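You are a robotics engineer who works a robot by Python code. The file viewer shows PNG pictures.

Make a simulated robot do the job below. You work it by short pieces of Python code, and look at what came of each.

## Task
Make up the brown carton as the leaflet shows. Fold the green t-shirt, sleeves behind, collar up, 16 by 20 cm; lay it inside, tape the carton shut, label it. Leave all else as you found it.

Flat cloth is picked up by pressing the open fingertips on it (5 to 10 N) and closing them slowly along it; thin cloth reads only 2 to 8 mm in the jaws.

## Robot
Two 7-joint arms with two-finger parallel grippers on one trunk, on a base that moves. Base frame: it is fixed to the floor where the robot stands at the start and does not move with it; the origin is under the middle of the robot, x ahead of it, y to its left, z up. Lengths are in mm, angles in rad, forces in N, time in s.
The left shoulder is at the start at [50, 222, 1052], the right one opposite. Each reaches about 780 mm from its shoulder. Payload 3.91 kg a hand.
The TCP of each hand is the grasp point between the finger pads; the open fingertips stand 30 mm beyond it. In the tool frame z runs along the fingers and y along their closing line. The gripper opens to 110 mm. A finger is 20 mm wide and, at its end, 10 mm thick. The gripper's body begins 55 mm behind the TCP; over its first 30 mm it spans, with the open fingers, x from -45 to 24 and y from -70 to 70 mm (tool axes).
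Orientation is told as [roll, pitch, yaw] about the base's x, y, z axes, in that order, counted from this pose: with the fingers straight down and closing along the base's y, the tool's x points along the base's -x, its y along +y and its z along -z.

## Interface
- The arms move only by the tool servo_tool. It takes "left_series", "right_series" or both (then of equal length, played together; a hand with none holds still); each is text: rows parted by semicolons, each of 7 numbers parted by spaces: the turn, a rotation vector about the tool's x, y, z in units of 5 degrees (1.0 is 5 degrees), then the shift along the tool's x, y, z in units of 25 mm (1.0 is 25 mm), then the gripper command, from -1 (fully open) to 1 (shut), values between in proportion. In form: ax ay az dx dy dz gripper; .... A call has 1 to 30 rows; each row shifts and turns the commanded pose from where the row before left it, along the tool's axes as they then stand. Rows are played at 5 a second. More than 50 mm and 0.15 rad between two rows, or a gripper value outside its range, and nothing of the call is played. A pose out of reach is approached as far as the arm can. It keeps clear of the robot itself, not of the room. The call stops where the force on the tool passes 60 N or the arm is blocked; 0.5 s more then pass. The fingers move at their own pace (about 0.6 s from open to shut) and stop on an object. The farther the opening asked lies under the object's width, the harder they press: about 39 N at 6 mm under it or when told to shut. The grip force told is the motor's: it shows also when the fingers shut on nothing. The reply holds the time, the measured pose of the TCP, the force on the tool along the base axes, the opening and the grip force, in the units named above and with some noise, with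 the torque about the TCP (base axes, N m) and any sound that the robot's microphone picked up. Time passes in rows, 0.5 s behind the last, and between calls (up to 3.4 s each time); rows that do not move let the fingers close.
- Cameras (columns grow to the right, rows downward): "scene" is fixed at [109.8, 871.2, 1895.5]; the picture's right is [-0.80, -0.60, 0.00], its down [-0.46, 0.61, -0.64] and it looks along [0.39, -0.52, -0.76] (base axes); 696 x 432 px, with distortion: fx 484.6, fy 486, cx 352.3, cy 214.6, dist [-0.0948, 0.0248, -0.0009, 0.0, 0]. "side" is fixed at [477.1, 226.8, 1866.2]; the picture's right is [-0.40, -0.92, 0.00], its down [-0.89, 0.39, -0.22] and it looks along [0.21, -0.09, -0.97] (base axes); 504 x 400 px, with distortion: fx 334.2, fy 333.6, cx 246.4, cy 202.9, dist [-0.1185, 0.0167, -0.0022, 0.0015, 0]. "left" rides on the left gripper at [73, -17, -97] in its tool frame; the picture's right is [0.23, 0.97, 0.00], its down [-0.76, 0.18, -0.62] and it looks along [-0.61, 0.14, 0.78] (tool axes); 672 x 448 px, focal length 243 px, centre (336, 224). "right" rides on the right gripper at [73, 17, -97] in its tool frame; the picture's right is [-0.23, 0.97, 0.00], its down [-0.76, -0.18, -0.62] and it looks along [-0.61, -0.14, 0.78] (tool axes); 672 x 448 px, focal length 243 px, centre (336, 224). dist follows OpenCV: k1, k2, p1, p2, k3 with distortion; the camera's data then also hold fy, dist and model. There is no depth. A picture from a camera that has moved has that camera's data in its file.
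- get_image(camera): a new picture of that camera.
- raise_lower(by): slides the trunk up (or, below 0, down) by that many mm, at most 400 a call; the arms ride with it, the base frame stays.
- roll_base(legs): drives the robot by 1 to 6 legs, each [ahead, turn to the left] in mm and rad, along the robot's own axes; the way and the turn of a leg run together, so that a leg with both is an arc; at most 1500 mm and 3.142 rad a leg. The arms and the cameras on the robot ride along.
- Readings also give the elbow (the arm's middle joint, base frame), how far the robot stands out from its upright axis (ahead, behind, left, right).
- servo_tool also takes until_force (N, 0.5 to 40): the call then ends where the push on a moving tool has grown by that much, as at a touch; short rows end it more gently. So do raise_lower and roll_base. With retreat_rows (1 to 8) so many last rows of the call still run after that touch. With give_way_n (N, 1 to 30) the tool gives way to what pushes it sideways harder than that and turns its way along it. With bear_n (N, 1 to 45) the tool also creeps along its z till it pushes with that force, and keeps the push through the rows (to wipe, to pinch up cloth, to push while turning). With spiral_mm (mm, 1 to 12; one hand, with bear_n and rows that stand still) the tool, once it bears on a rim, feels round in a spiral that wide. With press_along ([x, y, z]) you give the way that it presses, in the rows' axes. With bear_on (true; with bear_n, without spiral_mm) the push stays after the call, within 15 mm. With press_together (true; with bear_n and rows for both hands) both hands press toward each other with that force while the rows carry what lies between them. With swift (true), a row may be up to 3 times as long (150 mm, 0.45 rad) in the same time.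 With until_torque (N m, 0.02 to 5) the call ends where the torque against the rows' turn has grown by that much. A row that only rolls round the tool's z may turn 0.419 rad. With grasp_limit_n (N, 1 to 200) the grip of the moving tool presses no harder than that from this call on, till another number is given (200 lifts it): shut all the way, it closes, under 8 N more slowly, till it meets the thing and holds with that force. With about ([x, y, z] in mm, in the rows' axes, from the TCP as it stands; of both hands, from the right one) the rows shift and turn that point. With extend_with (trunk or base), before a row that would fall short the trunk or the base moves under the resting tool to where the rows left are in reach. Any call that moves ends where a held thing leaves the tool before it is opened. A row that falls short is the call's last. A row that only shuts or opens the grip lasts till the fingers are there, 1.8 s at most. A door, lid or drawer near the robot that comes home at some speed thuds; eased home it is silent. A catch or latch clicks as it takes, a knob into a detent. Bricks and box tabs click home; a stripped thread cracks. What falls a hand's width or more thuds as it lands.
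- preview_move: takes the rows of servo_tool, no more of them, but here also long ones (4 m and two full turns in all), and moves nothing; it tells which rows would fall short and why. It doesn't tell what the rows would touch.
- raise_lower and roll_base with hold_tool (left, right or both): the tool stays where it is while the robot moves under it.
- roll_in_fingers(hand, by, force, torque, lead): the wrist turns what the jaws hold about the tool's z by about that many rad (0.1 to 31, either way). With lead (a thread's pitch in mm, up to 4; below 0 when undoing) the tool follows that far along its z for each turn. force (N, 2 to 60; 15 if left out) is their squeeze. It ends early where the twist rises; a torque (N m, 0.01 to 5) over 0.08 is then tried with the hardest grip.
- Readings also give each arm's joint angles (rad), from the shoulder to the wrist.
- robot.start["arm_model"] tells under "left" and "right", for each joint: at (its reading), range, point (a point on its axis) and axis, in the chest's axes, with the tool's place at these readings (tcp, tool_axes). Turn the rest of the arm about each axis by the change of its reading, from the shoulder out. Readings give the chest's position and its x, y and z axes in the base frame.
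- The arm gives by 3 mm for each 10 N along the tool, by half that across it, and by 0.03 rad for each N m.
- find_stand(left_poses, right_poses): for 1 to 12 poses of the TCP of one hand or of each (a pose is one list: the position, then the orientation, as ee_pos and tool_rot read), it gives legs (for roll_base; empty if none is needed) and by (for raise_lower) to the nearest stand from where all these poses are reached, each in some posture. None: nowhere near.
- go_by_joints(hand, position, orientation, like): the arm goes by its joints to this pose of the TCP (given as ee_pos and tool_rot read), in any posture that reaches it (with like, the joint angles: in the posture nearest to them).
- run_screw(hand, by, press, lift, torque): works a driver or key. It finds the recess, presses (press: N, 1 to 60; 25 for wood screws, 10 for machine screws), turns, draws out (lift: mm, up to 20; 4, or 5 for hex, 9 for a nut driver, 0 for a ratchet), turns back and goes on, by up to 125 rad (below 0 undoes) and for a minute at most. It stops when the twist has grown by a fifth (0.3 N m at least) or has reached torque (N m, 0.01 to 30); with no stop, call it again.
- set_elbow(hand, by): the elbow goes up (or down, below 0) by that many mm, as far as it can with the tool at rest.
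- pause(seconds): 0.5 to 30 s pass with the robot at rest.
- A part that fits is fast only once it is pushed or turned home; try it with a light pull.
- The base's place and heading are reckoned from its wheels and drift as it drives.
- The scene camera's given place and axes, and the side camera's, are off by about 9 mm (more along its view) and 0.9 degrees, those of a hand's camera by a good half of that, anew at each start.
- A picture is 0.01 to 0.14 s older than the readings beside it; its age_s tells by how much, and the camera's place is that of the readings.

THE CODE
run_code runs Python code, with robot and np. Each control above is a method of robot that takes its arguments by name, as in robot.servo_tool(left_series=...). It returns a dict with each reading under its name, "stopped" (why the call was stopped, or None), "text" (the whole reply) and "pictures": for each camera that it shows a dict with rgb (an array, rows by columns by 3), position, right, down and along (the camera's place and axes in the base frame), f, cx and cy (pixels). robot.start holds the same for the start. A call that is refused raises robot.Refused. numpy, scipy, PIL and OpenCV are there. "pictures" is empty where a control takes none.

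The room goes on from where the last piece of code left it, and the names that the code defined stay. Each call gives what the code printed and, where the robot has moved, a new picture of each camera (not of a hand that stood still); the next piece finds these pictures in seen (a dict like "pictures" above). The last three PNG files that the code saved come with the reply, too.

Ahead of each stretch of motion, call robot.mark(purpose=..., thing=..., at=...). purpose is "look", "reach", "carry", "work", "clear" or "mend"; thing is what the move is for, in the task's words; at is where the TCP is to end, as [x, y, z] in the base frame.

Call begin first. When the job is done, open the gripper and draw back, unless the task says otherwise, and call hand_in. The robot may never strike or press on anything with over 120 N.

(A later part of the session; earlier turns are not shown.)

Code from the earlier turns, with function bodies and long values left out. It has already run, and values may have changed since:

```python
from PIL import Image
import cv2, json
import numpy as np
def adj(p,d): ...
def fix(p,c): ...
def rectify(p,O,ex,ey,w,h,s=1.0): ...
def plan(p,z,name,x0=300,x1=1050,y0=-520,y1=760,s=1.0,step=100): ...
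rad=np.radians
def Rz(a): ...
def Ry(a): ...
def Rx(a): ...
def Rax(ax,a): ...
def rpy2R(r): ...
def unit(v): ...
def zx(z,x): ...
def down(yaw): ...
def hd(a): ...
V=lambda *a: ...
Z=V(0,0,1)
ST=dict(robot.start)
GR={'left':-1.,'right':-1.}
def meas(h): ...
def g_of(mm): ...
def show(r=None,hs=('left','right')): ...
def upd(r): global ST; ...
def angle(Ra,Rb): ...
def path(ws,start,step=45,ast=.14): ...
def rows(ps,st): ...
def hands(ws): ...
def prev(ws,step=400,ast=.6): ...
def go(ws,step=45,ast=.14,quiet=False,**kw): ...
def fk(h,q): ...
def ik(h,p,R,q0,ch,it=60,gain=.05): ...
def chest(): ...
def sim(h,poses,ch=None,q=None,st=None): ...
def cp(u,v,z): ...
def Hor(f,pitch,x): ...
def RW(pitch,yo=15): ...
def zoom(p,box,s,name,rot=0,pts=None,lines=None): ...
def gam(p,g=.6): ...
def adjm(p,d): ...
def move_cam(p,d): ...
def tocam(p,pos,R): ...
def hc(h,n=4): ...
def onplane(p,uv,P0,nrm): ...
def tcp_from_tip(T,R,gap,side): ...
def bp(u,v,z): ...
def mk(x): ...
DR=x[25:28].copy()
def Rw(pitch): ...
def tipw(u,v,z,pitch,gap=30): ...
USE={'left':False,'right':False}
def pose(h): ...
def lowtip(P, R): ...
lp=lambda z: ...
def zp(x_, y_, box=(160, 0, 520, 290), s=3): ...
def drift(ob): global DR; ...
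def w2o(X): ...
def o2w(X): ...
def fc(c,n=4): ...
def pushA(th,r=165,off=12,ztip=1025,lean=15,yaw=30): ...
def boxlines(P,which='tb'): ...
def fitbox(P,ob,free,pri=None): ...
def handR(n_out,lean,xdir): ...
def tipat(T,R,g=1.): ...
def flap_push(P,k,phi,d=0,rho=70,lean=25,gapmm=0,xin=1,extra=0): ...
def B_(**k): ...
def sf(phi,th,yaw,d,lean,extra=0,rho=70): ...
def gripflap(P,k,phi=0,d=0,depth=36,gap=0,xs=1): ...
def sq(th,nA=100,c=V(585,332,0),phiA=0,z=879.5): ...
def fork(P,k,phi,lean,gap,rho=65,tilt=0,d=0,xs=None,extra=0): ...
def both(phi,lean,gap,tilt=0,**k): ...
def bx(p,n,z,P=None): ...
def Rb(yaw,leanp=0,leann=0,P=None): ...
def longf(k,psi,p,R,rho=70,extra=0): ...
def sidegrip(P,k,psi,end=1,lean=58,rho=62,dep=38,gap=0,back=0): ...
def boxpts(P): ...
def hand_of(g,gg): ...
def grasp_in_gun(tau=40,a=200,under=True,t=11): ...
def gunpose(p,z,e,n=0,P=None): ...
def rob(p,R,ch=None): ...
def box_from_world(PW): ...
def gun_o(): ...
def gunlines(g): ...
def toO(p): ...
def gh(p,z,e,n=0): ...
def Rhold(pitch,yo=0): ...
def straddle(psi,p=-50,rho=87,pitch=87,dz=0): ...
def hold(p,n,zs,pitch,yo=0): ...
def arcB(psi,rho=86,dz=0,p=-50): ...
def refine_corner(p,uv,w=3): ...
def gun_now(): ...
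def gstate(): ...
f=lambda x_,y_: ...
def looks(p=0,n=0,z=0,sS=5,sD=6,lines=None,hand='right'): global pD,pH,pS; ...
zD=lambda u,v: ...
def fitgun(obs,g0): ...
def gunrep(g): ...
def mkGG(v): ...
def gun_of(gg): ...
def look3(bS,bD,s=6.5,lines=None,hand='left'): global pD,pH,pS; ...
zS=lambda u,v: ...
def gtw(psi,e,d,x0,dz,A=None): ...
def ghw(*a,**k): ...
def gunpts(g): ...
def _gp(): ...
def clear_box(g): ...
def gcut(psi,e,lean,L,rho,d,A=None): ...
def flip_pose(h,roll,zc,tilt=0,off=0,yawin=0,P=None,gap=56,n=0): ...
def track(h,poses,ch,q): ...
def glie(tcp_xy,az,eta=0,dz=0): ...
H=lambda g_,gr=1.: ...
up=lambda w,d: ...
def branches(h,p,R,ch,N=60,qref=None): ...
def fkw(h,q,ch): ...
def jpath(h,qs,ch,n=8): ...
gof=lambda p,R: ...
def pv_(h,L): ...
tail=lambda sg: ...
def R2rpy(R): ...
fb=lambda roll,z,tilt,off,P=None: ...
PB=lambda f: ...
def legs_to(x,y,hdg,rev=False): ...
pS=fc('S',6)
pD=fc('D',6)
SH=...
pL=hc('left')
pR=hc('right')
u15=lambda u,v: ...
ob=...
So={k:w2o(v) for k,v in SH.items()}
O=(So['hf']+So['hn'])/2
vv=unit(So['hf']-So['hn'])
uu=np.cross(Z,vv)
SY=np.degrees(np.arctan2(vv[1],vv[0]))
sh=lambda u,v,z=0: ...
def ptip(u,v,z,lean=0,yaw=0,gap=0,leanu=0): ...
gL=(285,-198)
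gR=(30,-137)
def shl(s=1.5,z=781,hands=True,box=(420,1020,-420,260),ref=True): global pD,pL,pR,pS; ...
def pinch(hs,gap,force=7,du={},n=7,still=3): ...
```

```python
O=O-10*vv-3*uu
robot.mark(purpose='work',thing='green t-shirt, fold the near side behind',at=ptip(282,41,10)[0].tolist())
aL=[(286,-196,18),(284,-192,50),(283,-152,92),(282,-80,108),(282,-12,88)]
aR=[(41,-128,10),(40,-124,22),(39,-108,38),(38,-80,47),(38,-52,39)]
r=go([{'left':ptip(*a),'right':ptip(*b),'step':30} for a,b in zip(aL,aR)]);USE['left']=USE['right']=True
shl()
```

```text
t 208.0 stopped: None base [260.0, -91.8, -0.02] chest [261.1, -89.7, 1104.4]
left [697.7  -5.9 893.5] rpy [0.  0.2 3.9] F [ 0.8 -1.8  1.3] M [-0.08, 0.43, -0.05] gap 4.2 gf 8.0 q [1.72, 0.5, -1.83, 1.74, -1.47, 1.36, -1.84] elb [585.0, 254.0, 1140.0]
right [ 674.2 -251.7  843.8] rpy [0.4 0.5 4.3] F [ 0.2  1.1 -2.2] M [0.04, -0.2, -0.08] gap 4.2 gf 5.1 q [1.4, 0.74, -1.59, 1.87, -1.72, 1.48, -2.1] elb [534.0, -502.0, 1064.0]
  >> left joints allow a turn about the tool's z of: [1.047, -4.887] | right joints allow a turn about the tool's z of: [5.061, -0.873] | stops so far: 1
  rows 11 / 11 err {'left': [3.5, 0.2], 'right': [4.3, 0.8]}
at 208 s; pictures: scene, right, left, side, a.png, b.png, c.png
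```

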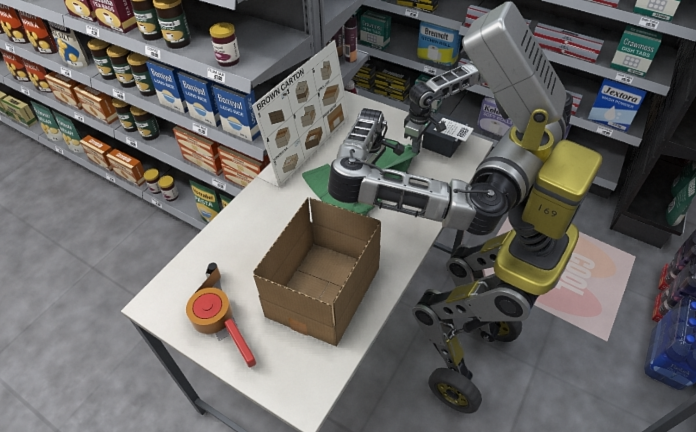

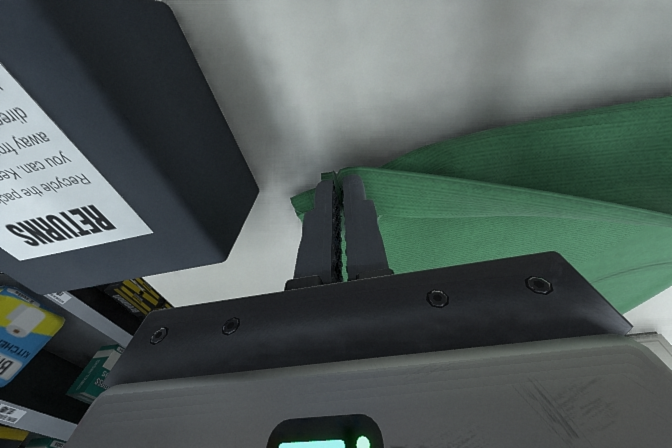

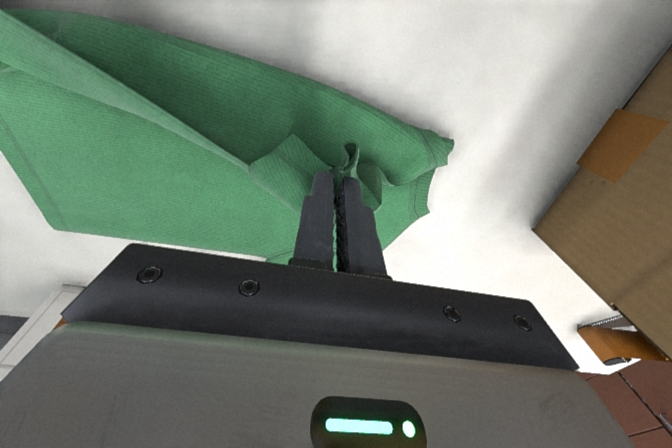

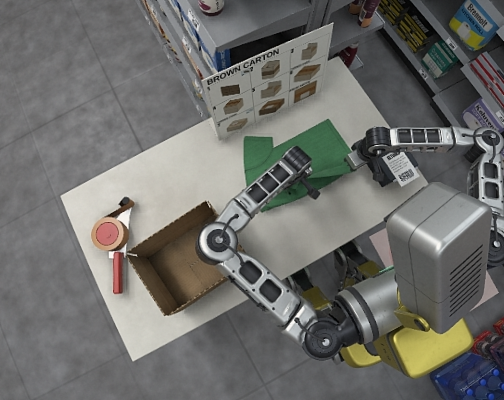

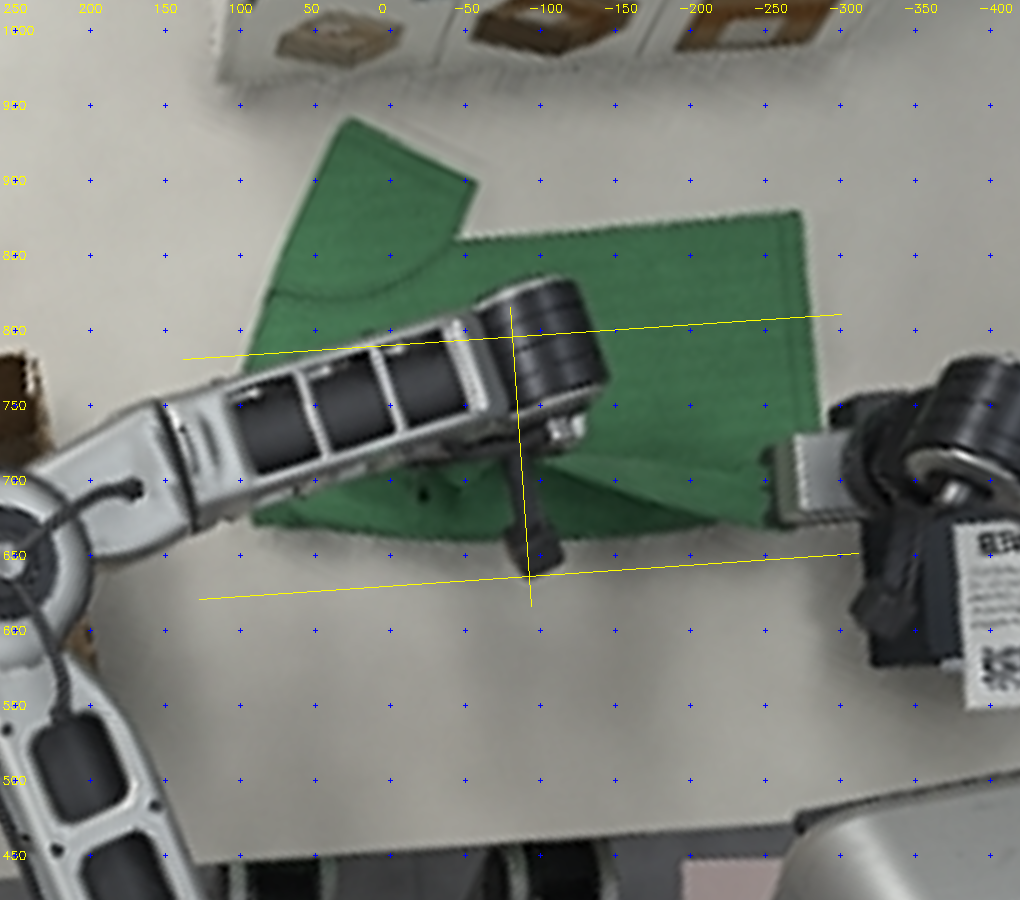

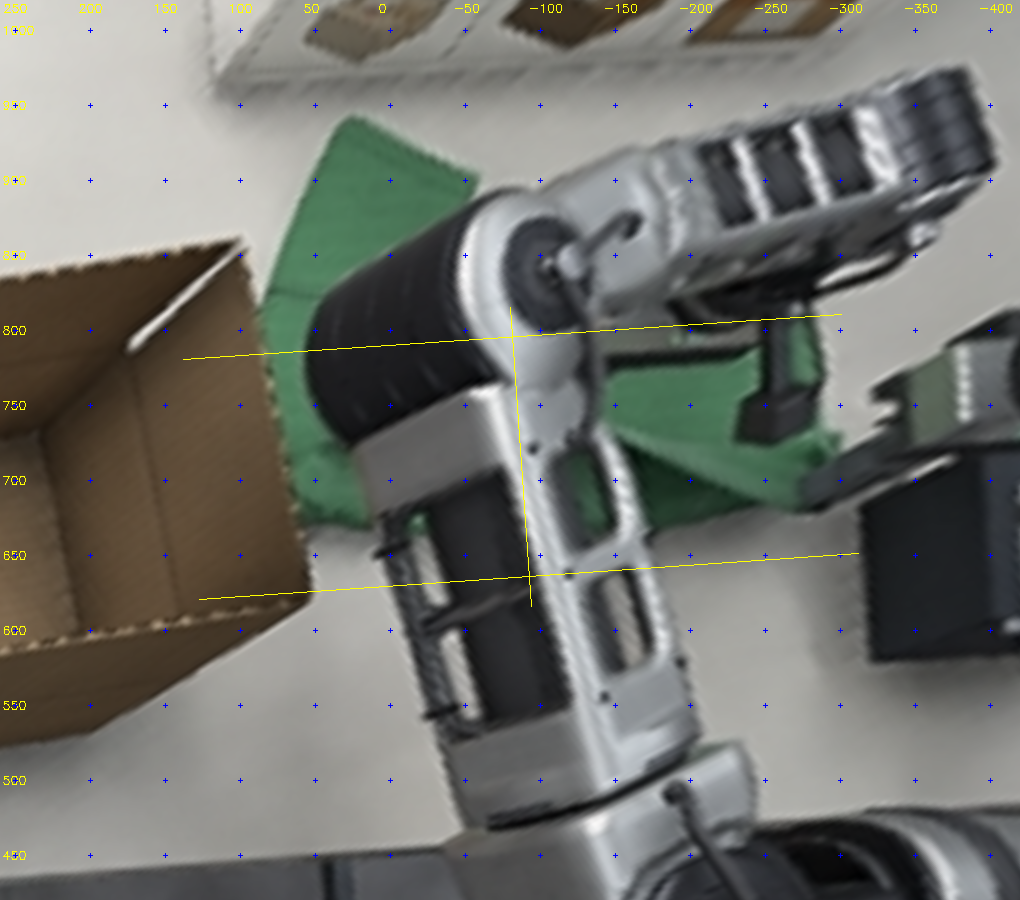

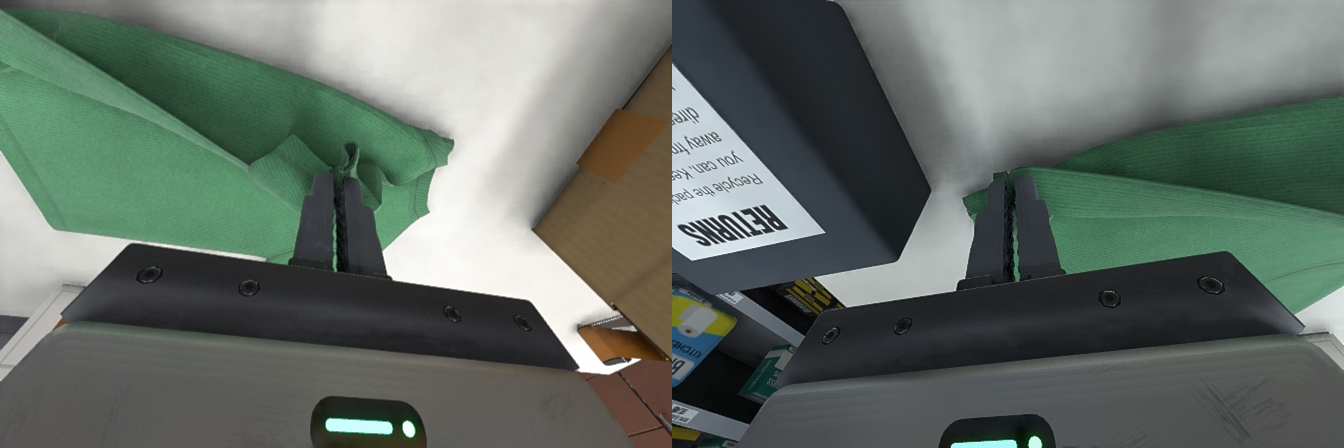

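```python
aL=[(276,10,55),(274,26,28),(274,32,12)];aR=[(43,-45,27),(44,-40,16),(44,-38,9)]
r=go([{'left':ptip(*a),'right':ptip(*b),'step':20} for a,b in zip(aL,aR)])
shl()
```

```text
t 209.7 stopped: None base [259.9, -91.8, -0.02] chest [260.4, -89.5, 1103.9]
left [742.  -10.3 818.3] rpy [0.  0.1 3.9] F [1.2 0.4 1.8] M [-0.52, 0.43, -0.17] gap 4.2 gf 8.1 q [1.58, 0.39, -1.9, 1.47, -1.53, 1.25, -1.98] elb [599.0, 223.0, 1099.0]
right [ 687.1 -244.7  816.7] rpy [0.4 0.4 4.3] F [-2.3 -0.9  5.8] M [0.26, -0.21, -0.1] gap 4.2 gf 5.9 q [1.35, 0.68, -1.61, 1.78, -1.76, 1.43, -2.12] elb [541.0, -490.0, 1051.0]
  >> left joints allow a turn about the tool's z of: [0.873, -5.061] | right joints allow a turn about the tool's z of: [5.236, -0.873] | stops so far: 1
  rows 6 / 6 err {'left': [2.9, 0.1], 'right': [1.9, 0.7]}
at 210 s; pictures: scene, right, left, side, a.png, b.png, c.png
```

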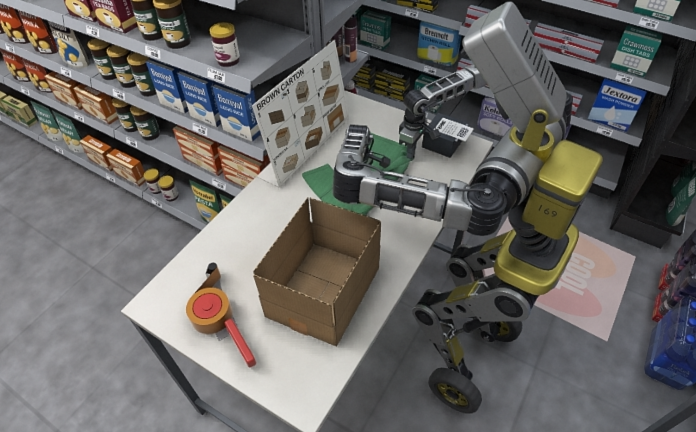

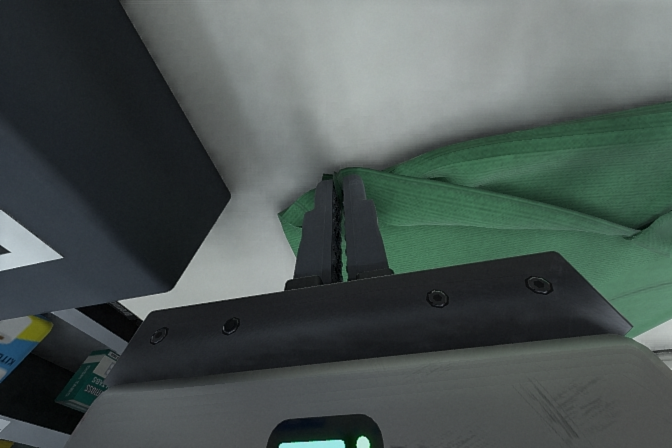

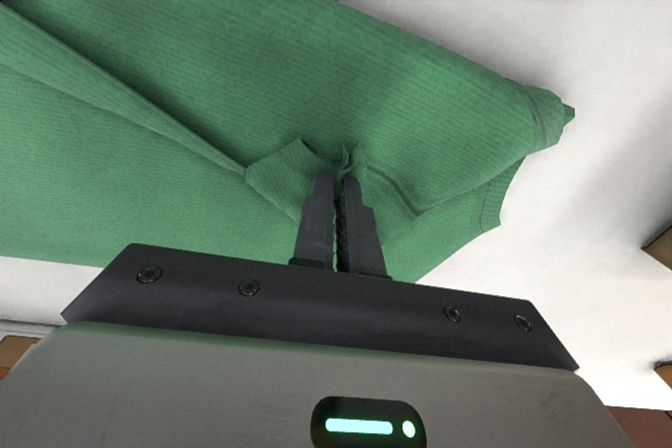

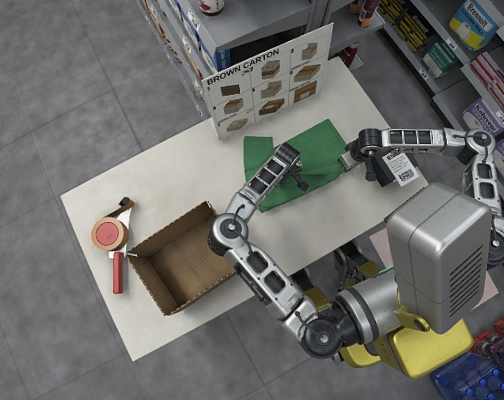

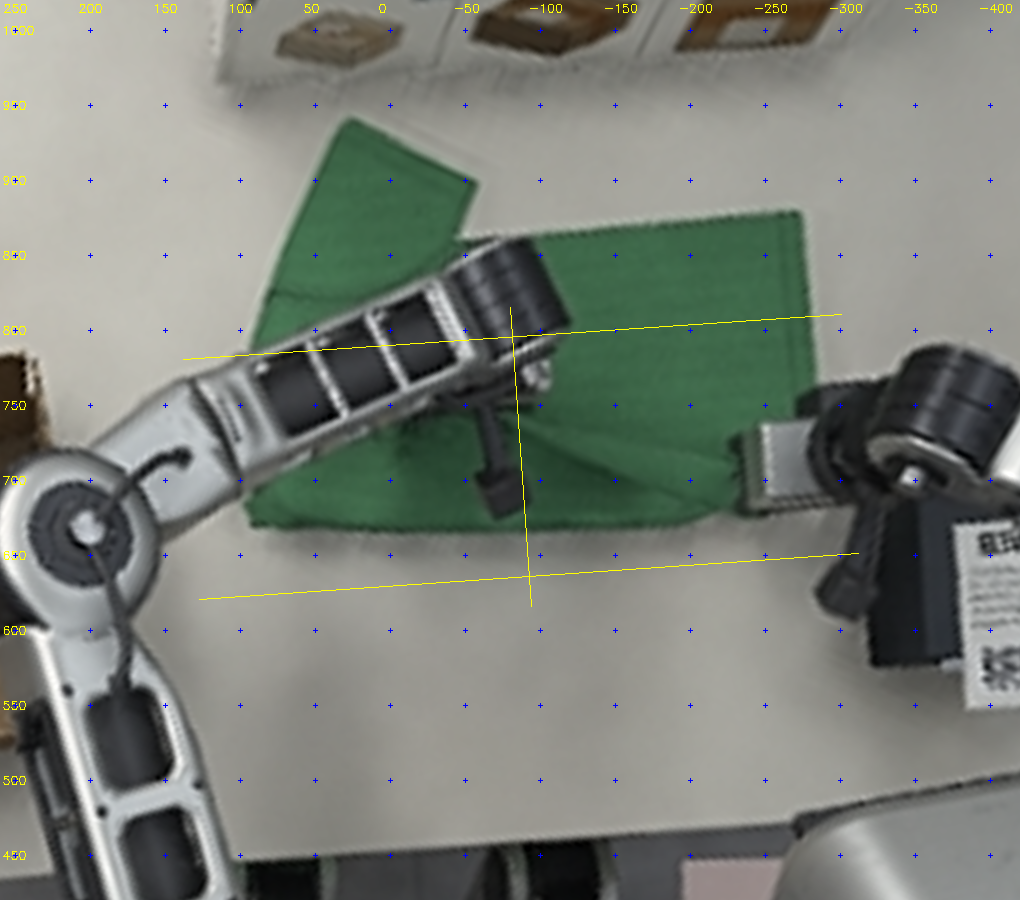

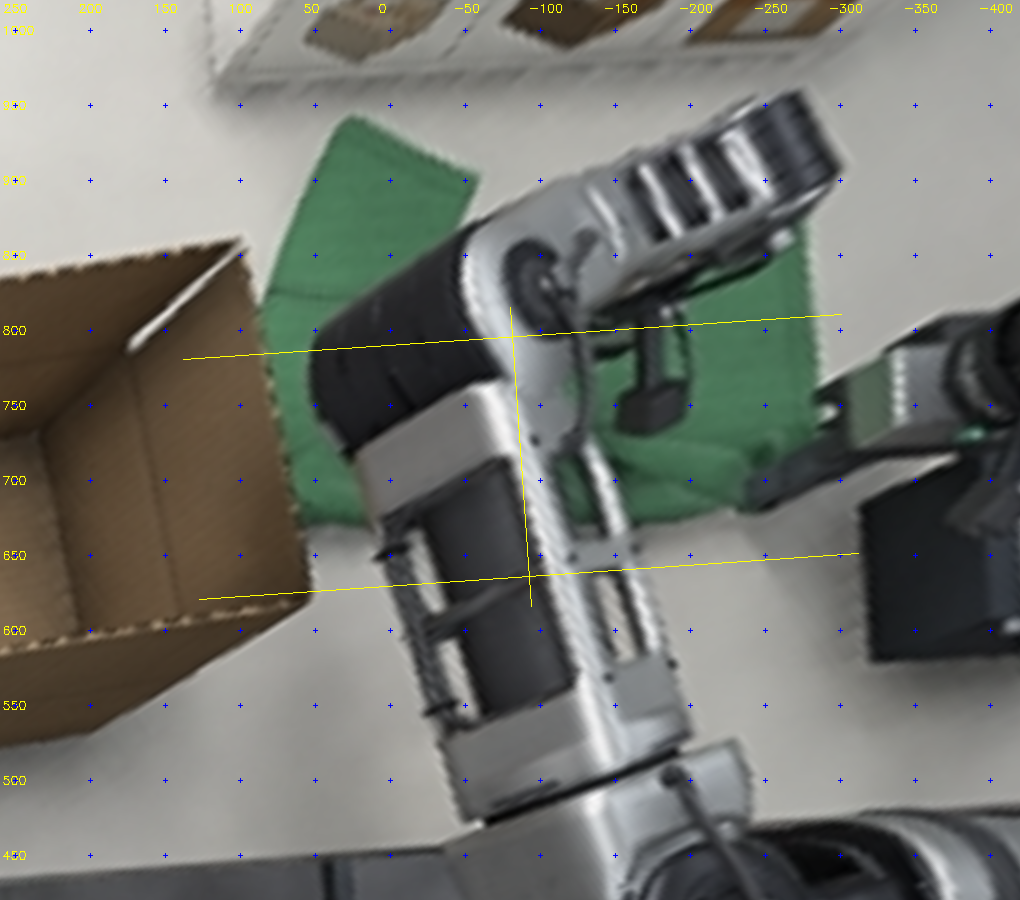

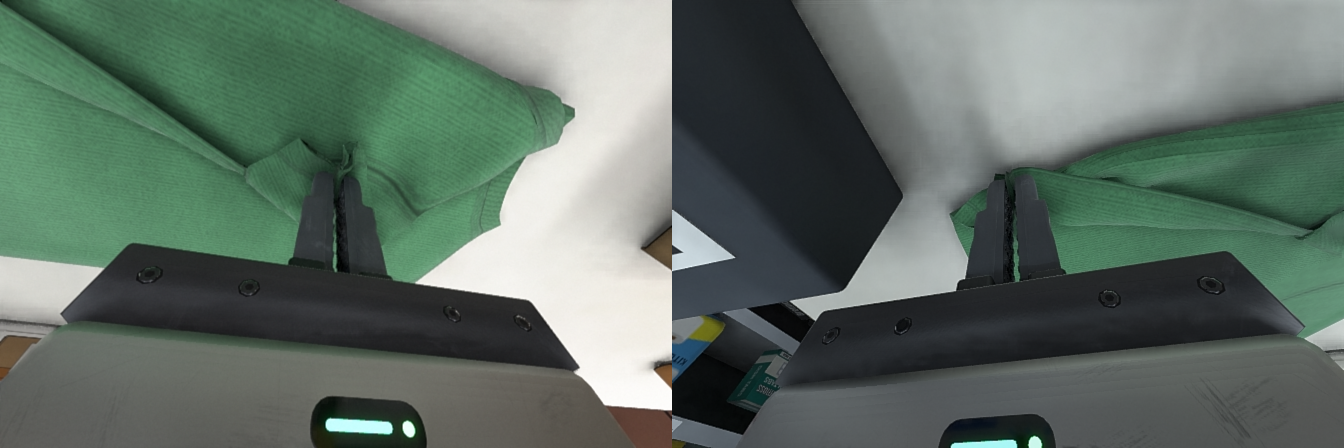

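```python
aL=[(278,-20,68,0),(282,-110,82,-8),(283,-190,42,-18),(301,-272,25,-22)];aR=[(42,-68,35,0),(40,-104,31,0),(39,-126,16,0),(58,-200,12,0)]
ws=[{'left':ptip(*a),'right':ptip(*b),'step':35} for a,b in zip(aL,aR)]
print(ptip(0,0,0,30)[1][:,2]);rp=prev(ws);sim('left',[w['left'] for w in ws])
if 'every row' in rp['text']:
    robot.mark(purpose='mend',thing='green t-shirt, open the fold again and draw it nearer',at=ws[-1]['left'][0].tolist())
    r=go(ws);O=O-70*vv+20*uu;shl(box=(380,980,-420,260))
```

```text
[ 0.5  0.  -0.9]
4 rows: every row is in reach
left [690.2 -10.8 877. ] q [1.65, 0.5, -1.79, 1.76, -1.54, 1.38, -1.81] elbow [ 587.  253. 1121.] worst 0.0
left [604.3 -12.7 892.1] q [1.66, 0.57, -1.75, 2.01, -1.42, 1.43, -1.64] elbow [ 579.  270. 1123.] worst 0.0
left [529.5 -16.8 852.6] q [1.52, 0.57, -1.78, 2.14, -1.41, 1.37, -1.53] elbow [ 578.  271. 1087.] worst 0.0
left [448.4  -4.3 835.6] q [1.41, 0.61, -1.82, 2.36, -1.53, 1.33, -1.33] elbow [ 569.  281. 1058.] worst 0.0
t 212.7 stopped: None base [260.0, -91.8, -0.02] chest [261.1, -89.7, 1105.4]
left [448.4  -3.9 833.4] rpy [ 0.1 22.3  4.1] F [2.2 1.4 1.1] M [-0.39, 0.23, 0.01] gap 4.2 gf 7.9 q [1.55, 0.57, -1.96, 2.35, -1.48, 1.19, -1.35] elb [578.0, 272.0, 1092.0]
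right [ 525.  -242.5  818.8] rpy [0.3 0.5 4.2] F [ 1.9 -0.1 -0.6] M [0.2, 0.11, -0.22] gap 4.2 gf 5.6 q [1.28, 0.86, -1.7, 2.4, -1.95, 1.47, -1.66] elb [503.0, -529.0, 1044.0]
  >> left joints allow a turn about the tool's z of: [1.571, -4.363] | right joints allow a turn about the tool's z of: [4.887, -1.396] | stops so far: 1
  rows 12 / 12 err {'left': [2.2, 0.3], 'right': [2.3, 0.6]}
at 213 s; pictures: scene, right, left, side, a.png, b.png, c.png
```

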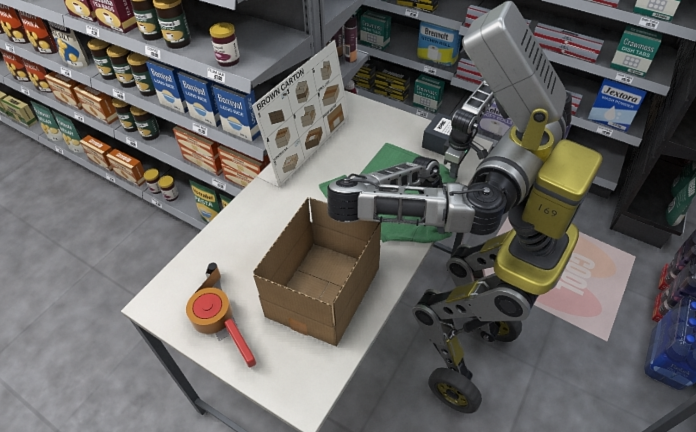

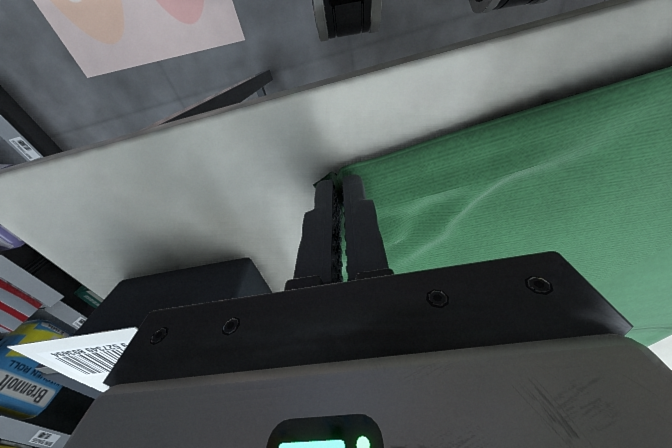

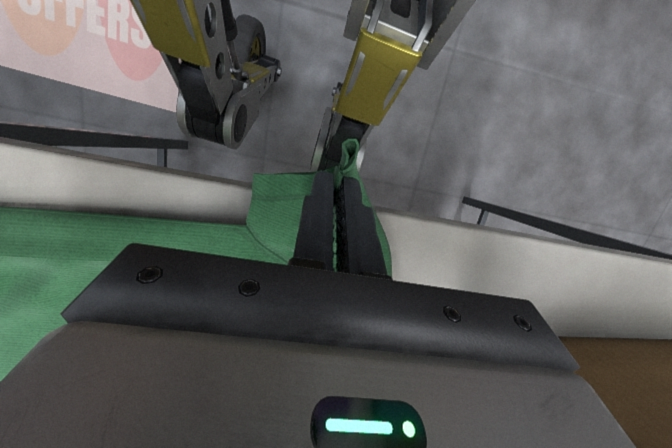

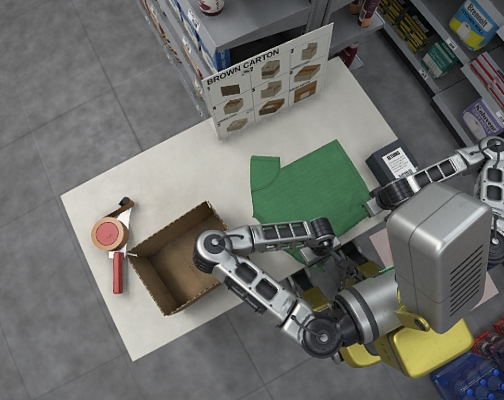

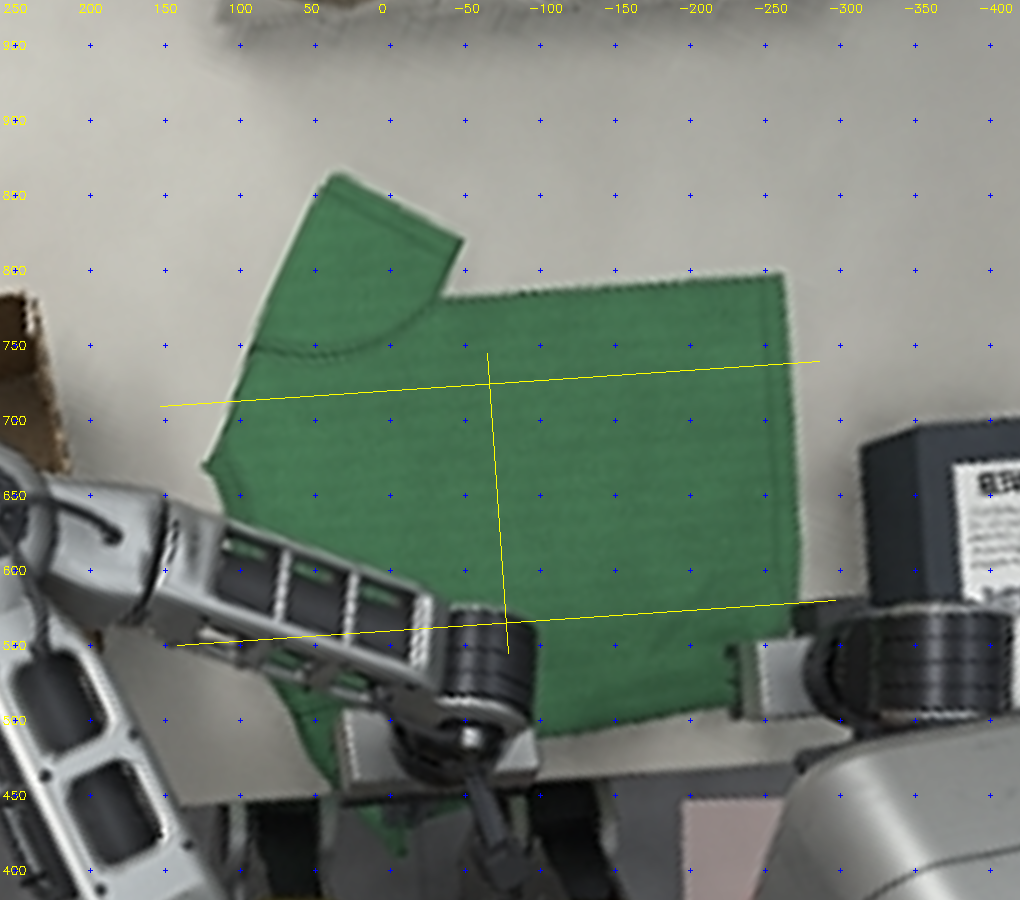

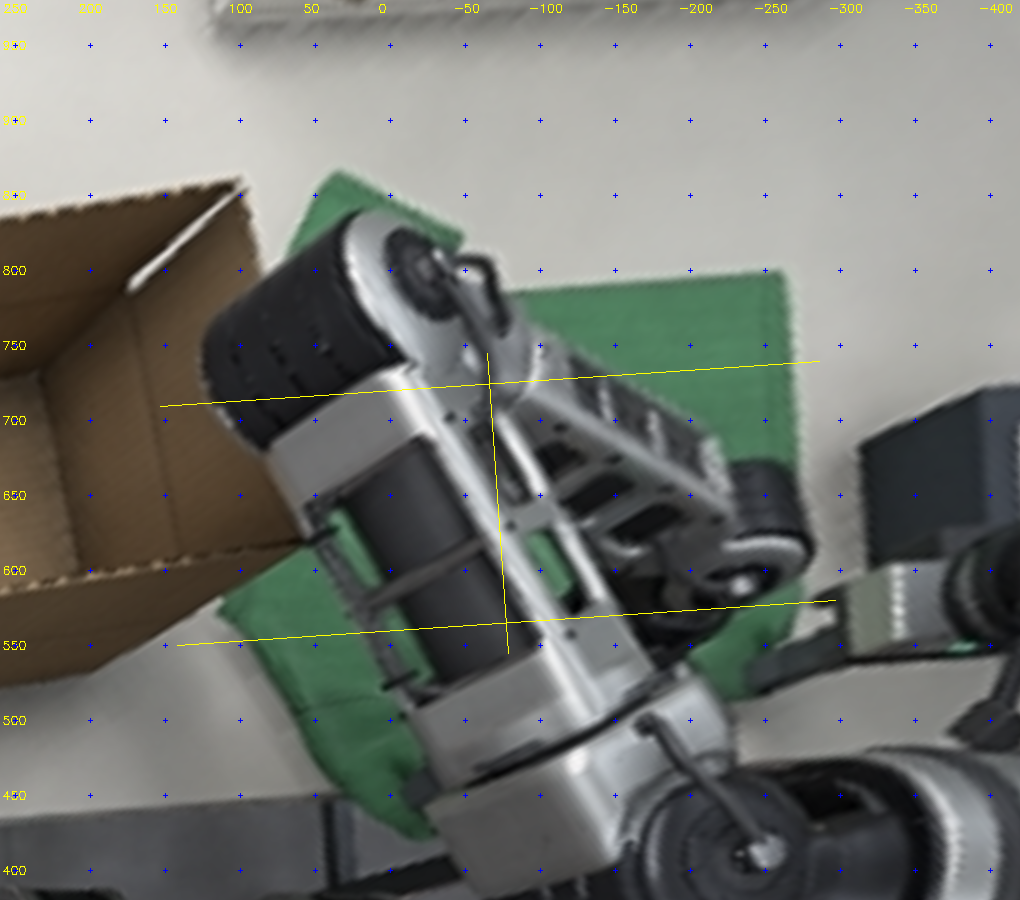

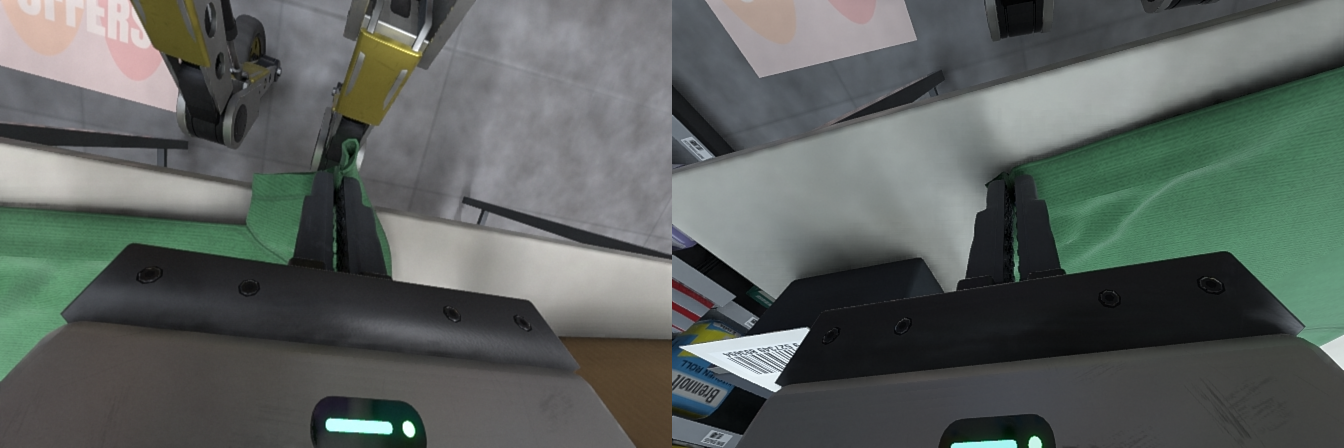

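```python
O=O-11.5*vv
aL=[(279,-165,60,-30),(276,-112,82,-40),(274,-58,76,-47),(272,-16,46,-50),(272,2,20,-50)];aR=[(39,-110,20,-16),(41,-92,26,-34),(42,-76,25,-48),(43,-64,20,-56),(44,-57,14,-58)]
ws=[{'left':ptip(*a),'right':ptip(*b),'step':30} for a,b in zip(aL,aR)]
rp=prev(ws);sim('left',[w['left'] for w in ws]);sim('right',[w['right'] for w in ws])
if 'every row' in rp['text']:
    robot.mark(purpose='work',thing='green t-shirt, fold the near side behind',at=ws[-1]['left'][0].tolist())
    r=go(ws);shl(box=(380,980,-420,260))
```

```text
5 rows: every row is in reach
left [477.8  -4.3 870. ] q [1.56, 0.62, -1.83, 2.22, -1.21, 1.33, -1.56] elbow [ 572.  284. 1096.] worst 0.0
left [535.1  -3.4 890.4] q [1.51, 0.6, -1.74, 1.91, -0.99, 1.54, -1.8] elbow [ 575.  277. 1087.] worst 0.0
left [591.8  -1.5 882.8] q [1.48, 0.5, -1.75, 1.57, -0.9, 1.7, -2.0] elbow [ 588.  250. 1077.] worst 0.0
left [634.9  -0.6 851.9] q [1.42, 0.37, -1.78, 1.25, -0.91, 1.79, -2.18] elbow [ 598.  216. 1059.] worst 0.0
left [652.8   0.6 825.9] q [1.38, 0.31, -1.8, 1.09, -0.94, 1.81, -2.28] elbow [ 600.  197. 1045.] worst 0.0
right [ 542.3 -240.5  830.6] q [1.38, 0.78, -1.7, 2.16, -1.57, 1.5, -1.85] elbow [ 523. -513. 1059.] worst 0.0
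right [ 568.6 -236.7  835.5] q [1.41, 0.64, -1.74, 1.81, -1.24, 1.63, -2.08] elbow [ 550. -480. 1062.] worst 0.0
right [ 590.  -234.2  831.5] q [1.39, 0.5, -1.79, 1.49, -1.05, 1.78, -2.24] elbow [ 569. -445. 1052.] worst 0.0
right [ 604.5 -232.2  824.1] q [1.36, 0.4, -1.85, 1.26, -0.96, 1.88, -2.35] elbow [ 580. -415. 1042.] worst 0.0
right [ 612.  -230.7  817.4] q [1.35, 0.35, -1.87, 1.17, -0.94, 1.91, -2.4] elbow [ 583. -402. 1038.] worst 0.0
t 215.4 stopped: None base [260.0, -91.8, -0.02] chest [260.8, -89.7, 1104.4]
left [652.    0.9 823.1] rpy [ 0.4 50.1  4.3] F [3.2 1.8 3.4] M [-0.42, 0.26, 0.07] gap 4.2 gf 8.5 q [1.39, 0.3, -1.84, 1.08, -0.92, 1.79, -2.29] elb [601.0, 195.0, 1047.0]
right [ 610.8 -230.4  815.3] rpy [ 0.2 58.3  4.3] F [ 0.8 -1.5  1.1] M [0.16, 0.14, -0.75] gap 4.2 gf 5.5 q [1.32, 0.35, -1.83, 1.16, -0.97, 1.93, -2.39] elb [581.0, -403.0, 1030.0]
  >> left joints allow a turn about the tool's z of: [0.698, -5.585] | right joints allow a turn about the tool's z of: [5.585, -0.524] | stops so far: 1
  rows 11 / 11 err {'left': [3.0, 0.3], 'right': [2.4, 0.3]}
at 215 s; pictures: scene, right, left, side, a.png, b.png, c.png
```

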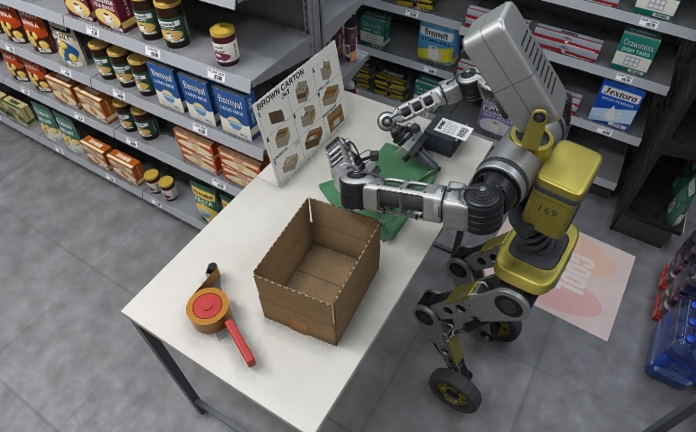

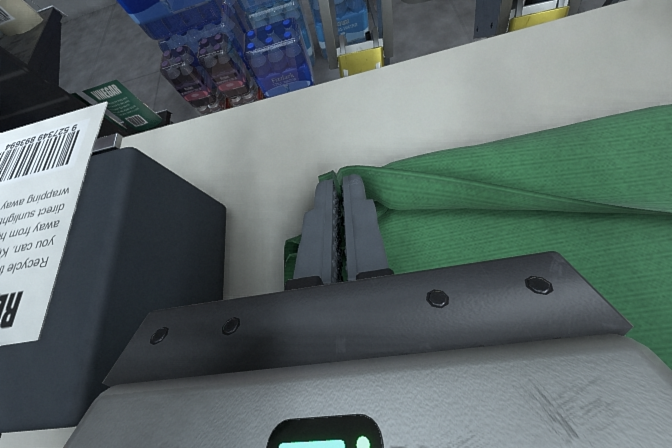

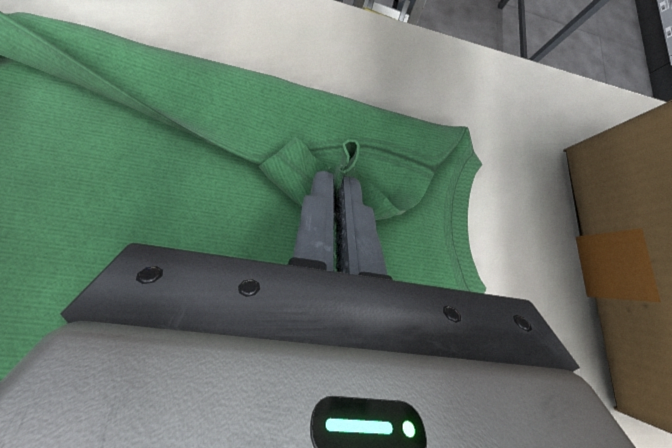

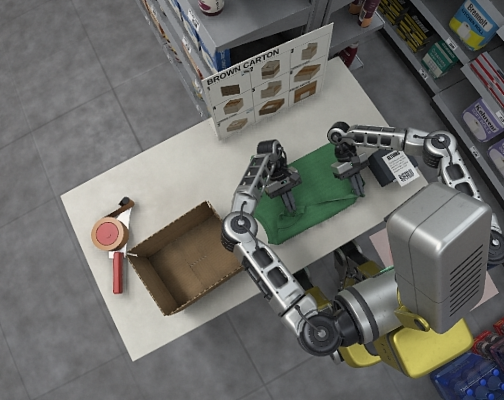

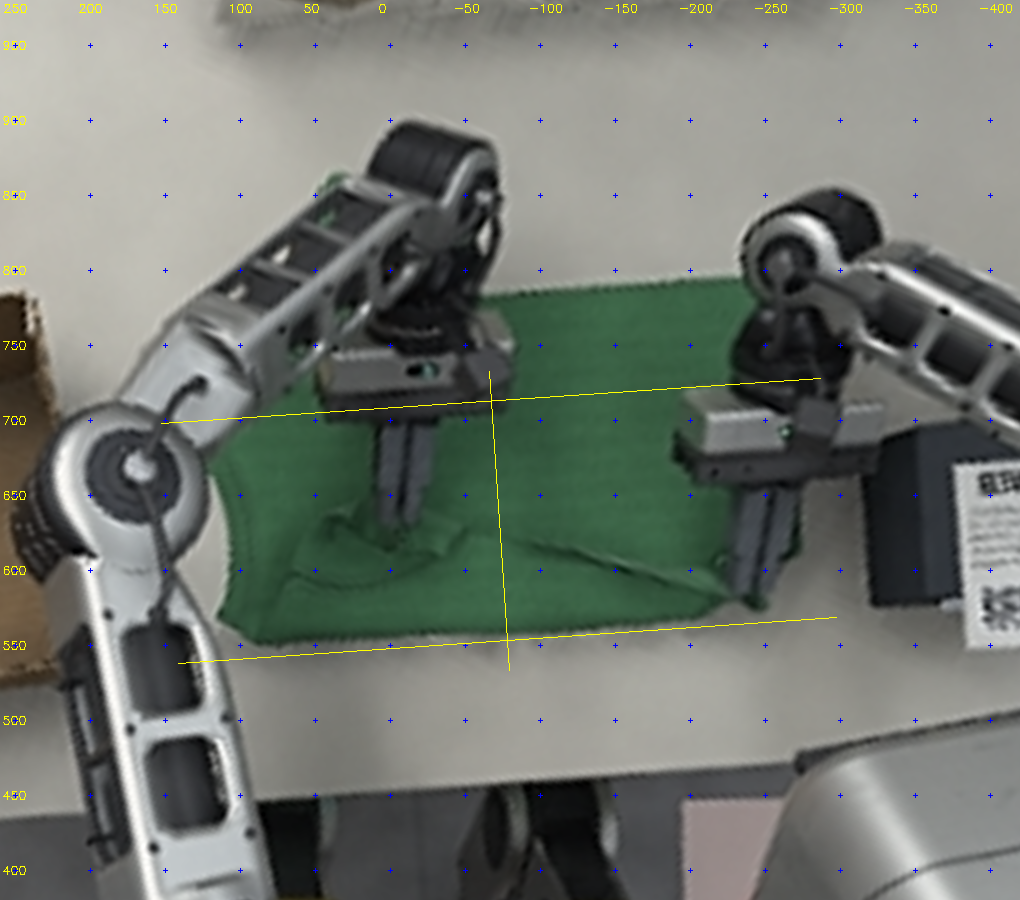

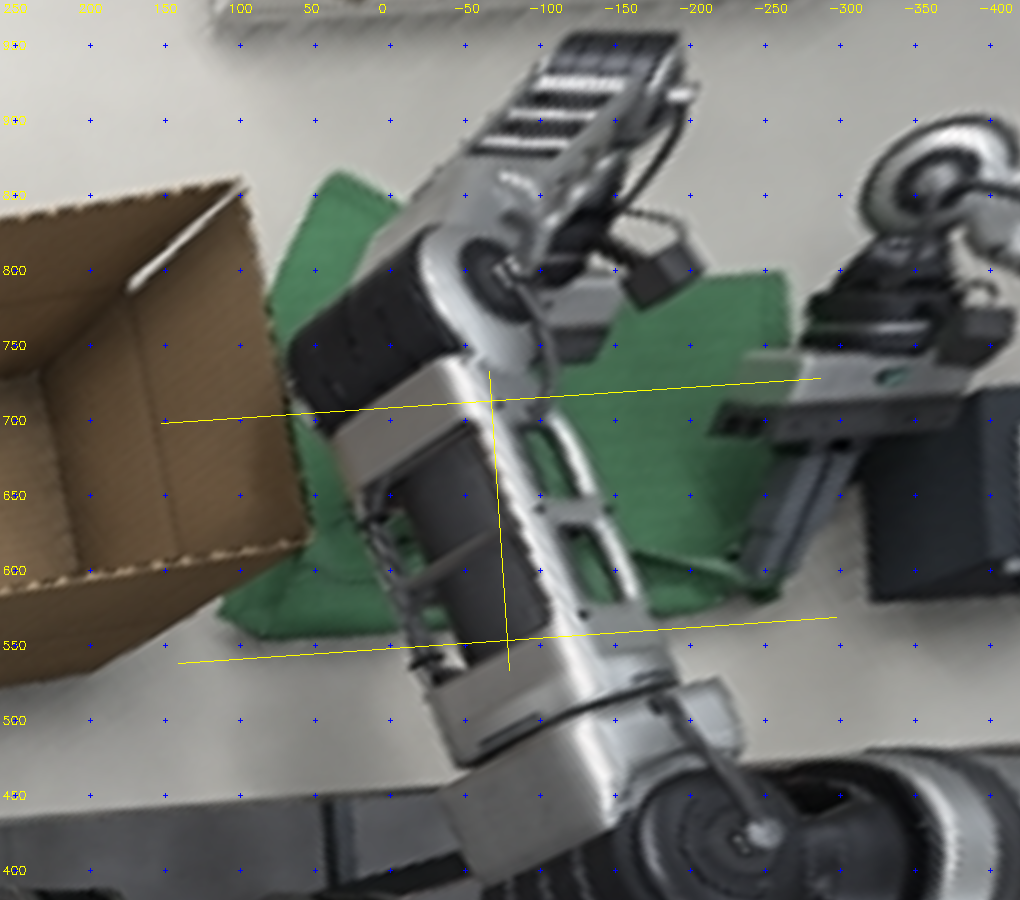

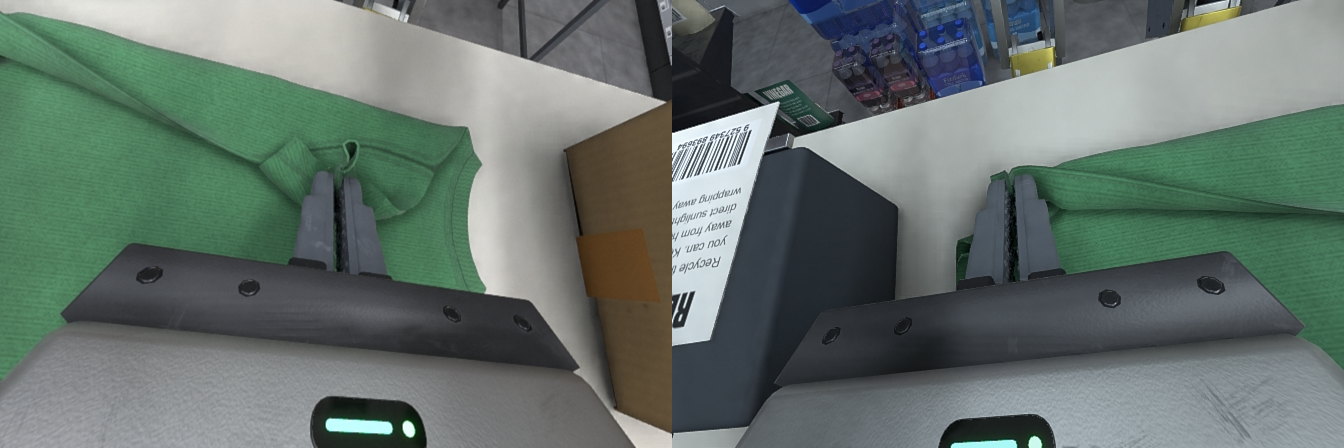

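```python
robot.mark(purpose='clear',thing='green t-shirt, near side',at=ptip(281,150,110,0)[0].tolist())
ws=[{'left':ptip(276,8,20,-50,gap=20),'right':ptip(40,-52,14,-58,gap=20)},{'left':ptip(279,20,22,-48,gap=36),'right':ptip(36,-42,15,-56,gap=36),'n':2},
    {'left':ptip(281,55,45,-38,gap=36),'right':ptip(36,-8,38,-48,gap=36)},{'left':ptip(279,207,70,0,gap=32),'right':ptip(36,137,70,-10,gap=32)}]
rp=prev(ws)
if 'every row' in rp['text']:
    r=go(ws);shl(box=(380,980,-420,260))
```

```text
5 rows: every row is in reach
t 218.4 stopped: None base [260.0, -91.8, -0.02] chest [261.0, -89.6, 1104.2]
left [833.6  20.2 875.7] rpy [0.1 0.2 3.9] F [0.5 0.7 0.4] M [-0.2, 0.4, 0.07] gap 33.1 gf 0.0 q [1.64, 0.28, -1.87, 1.0, -1.36, 1.38, -2.36] elb [607.0, 190.0, 1119.0]
right [ 785.3 -226.2  875.5] rpy [ 0.3 10.3  4.4] F [-0.6  0.4  0. ] M [0.04, -0.18, -0.3] gap 32.7 gf 0.0 q [1.61, 0.33, -1.81, 1.09, -1.32, 1.53, -2.51] elb [593.0, -397.0, 1112.0]
  >> left joints allow a turn about the tool's z of: [0.524, -5.411] | right joints allow a turn about the tool's z of: [5.76, -0.524] | stops so far: 1
  rows 10 / 10 err {'left': [3.3, 0.3], 'right': [4.9, 0.6]}
at 218 s; pictures: scene, right, left, side, a.png, b.png, c.png
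```

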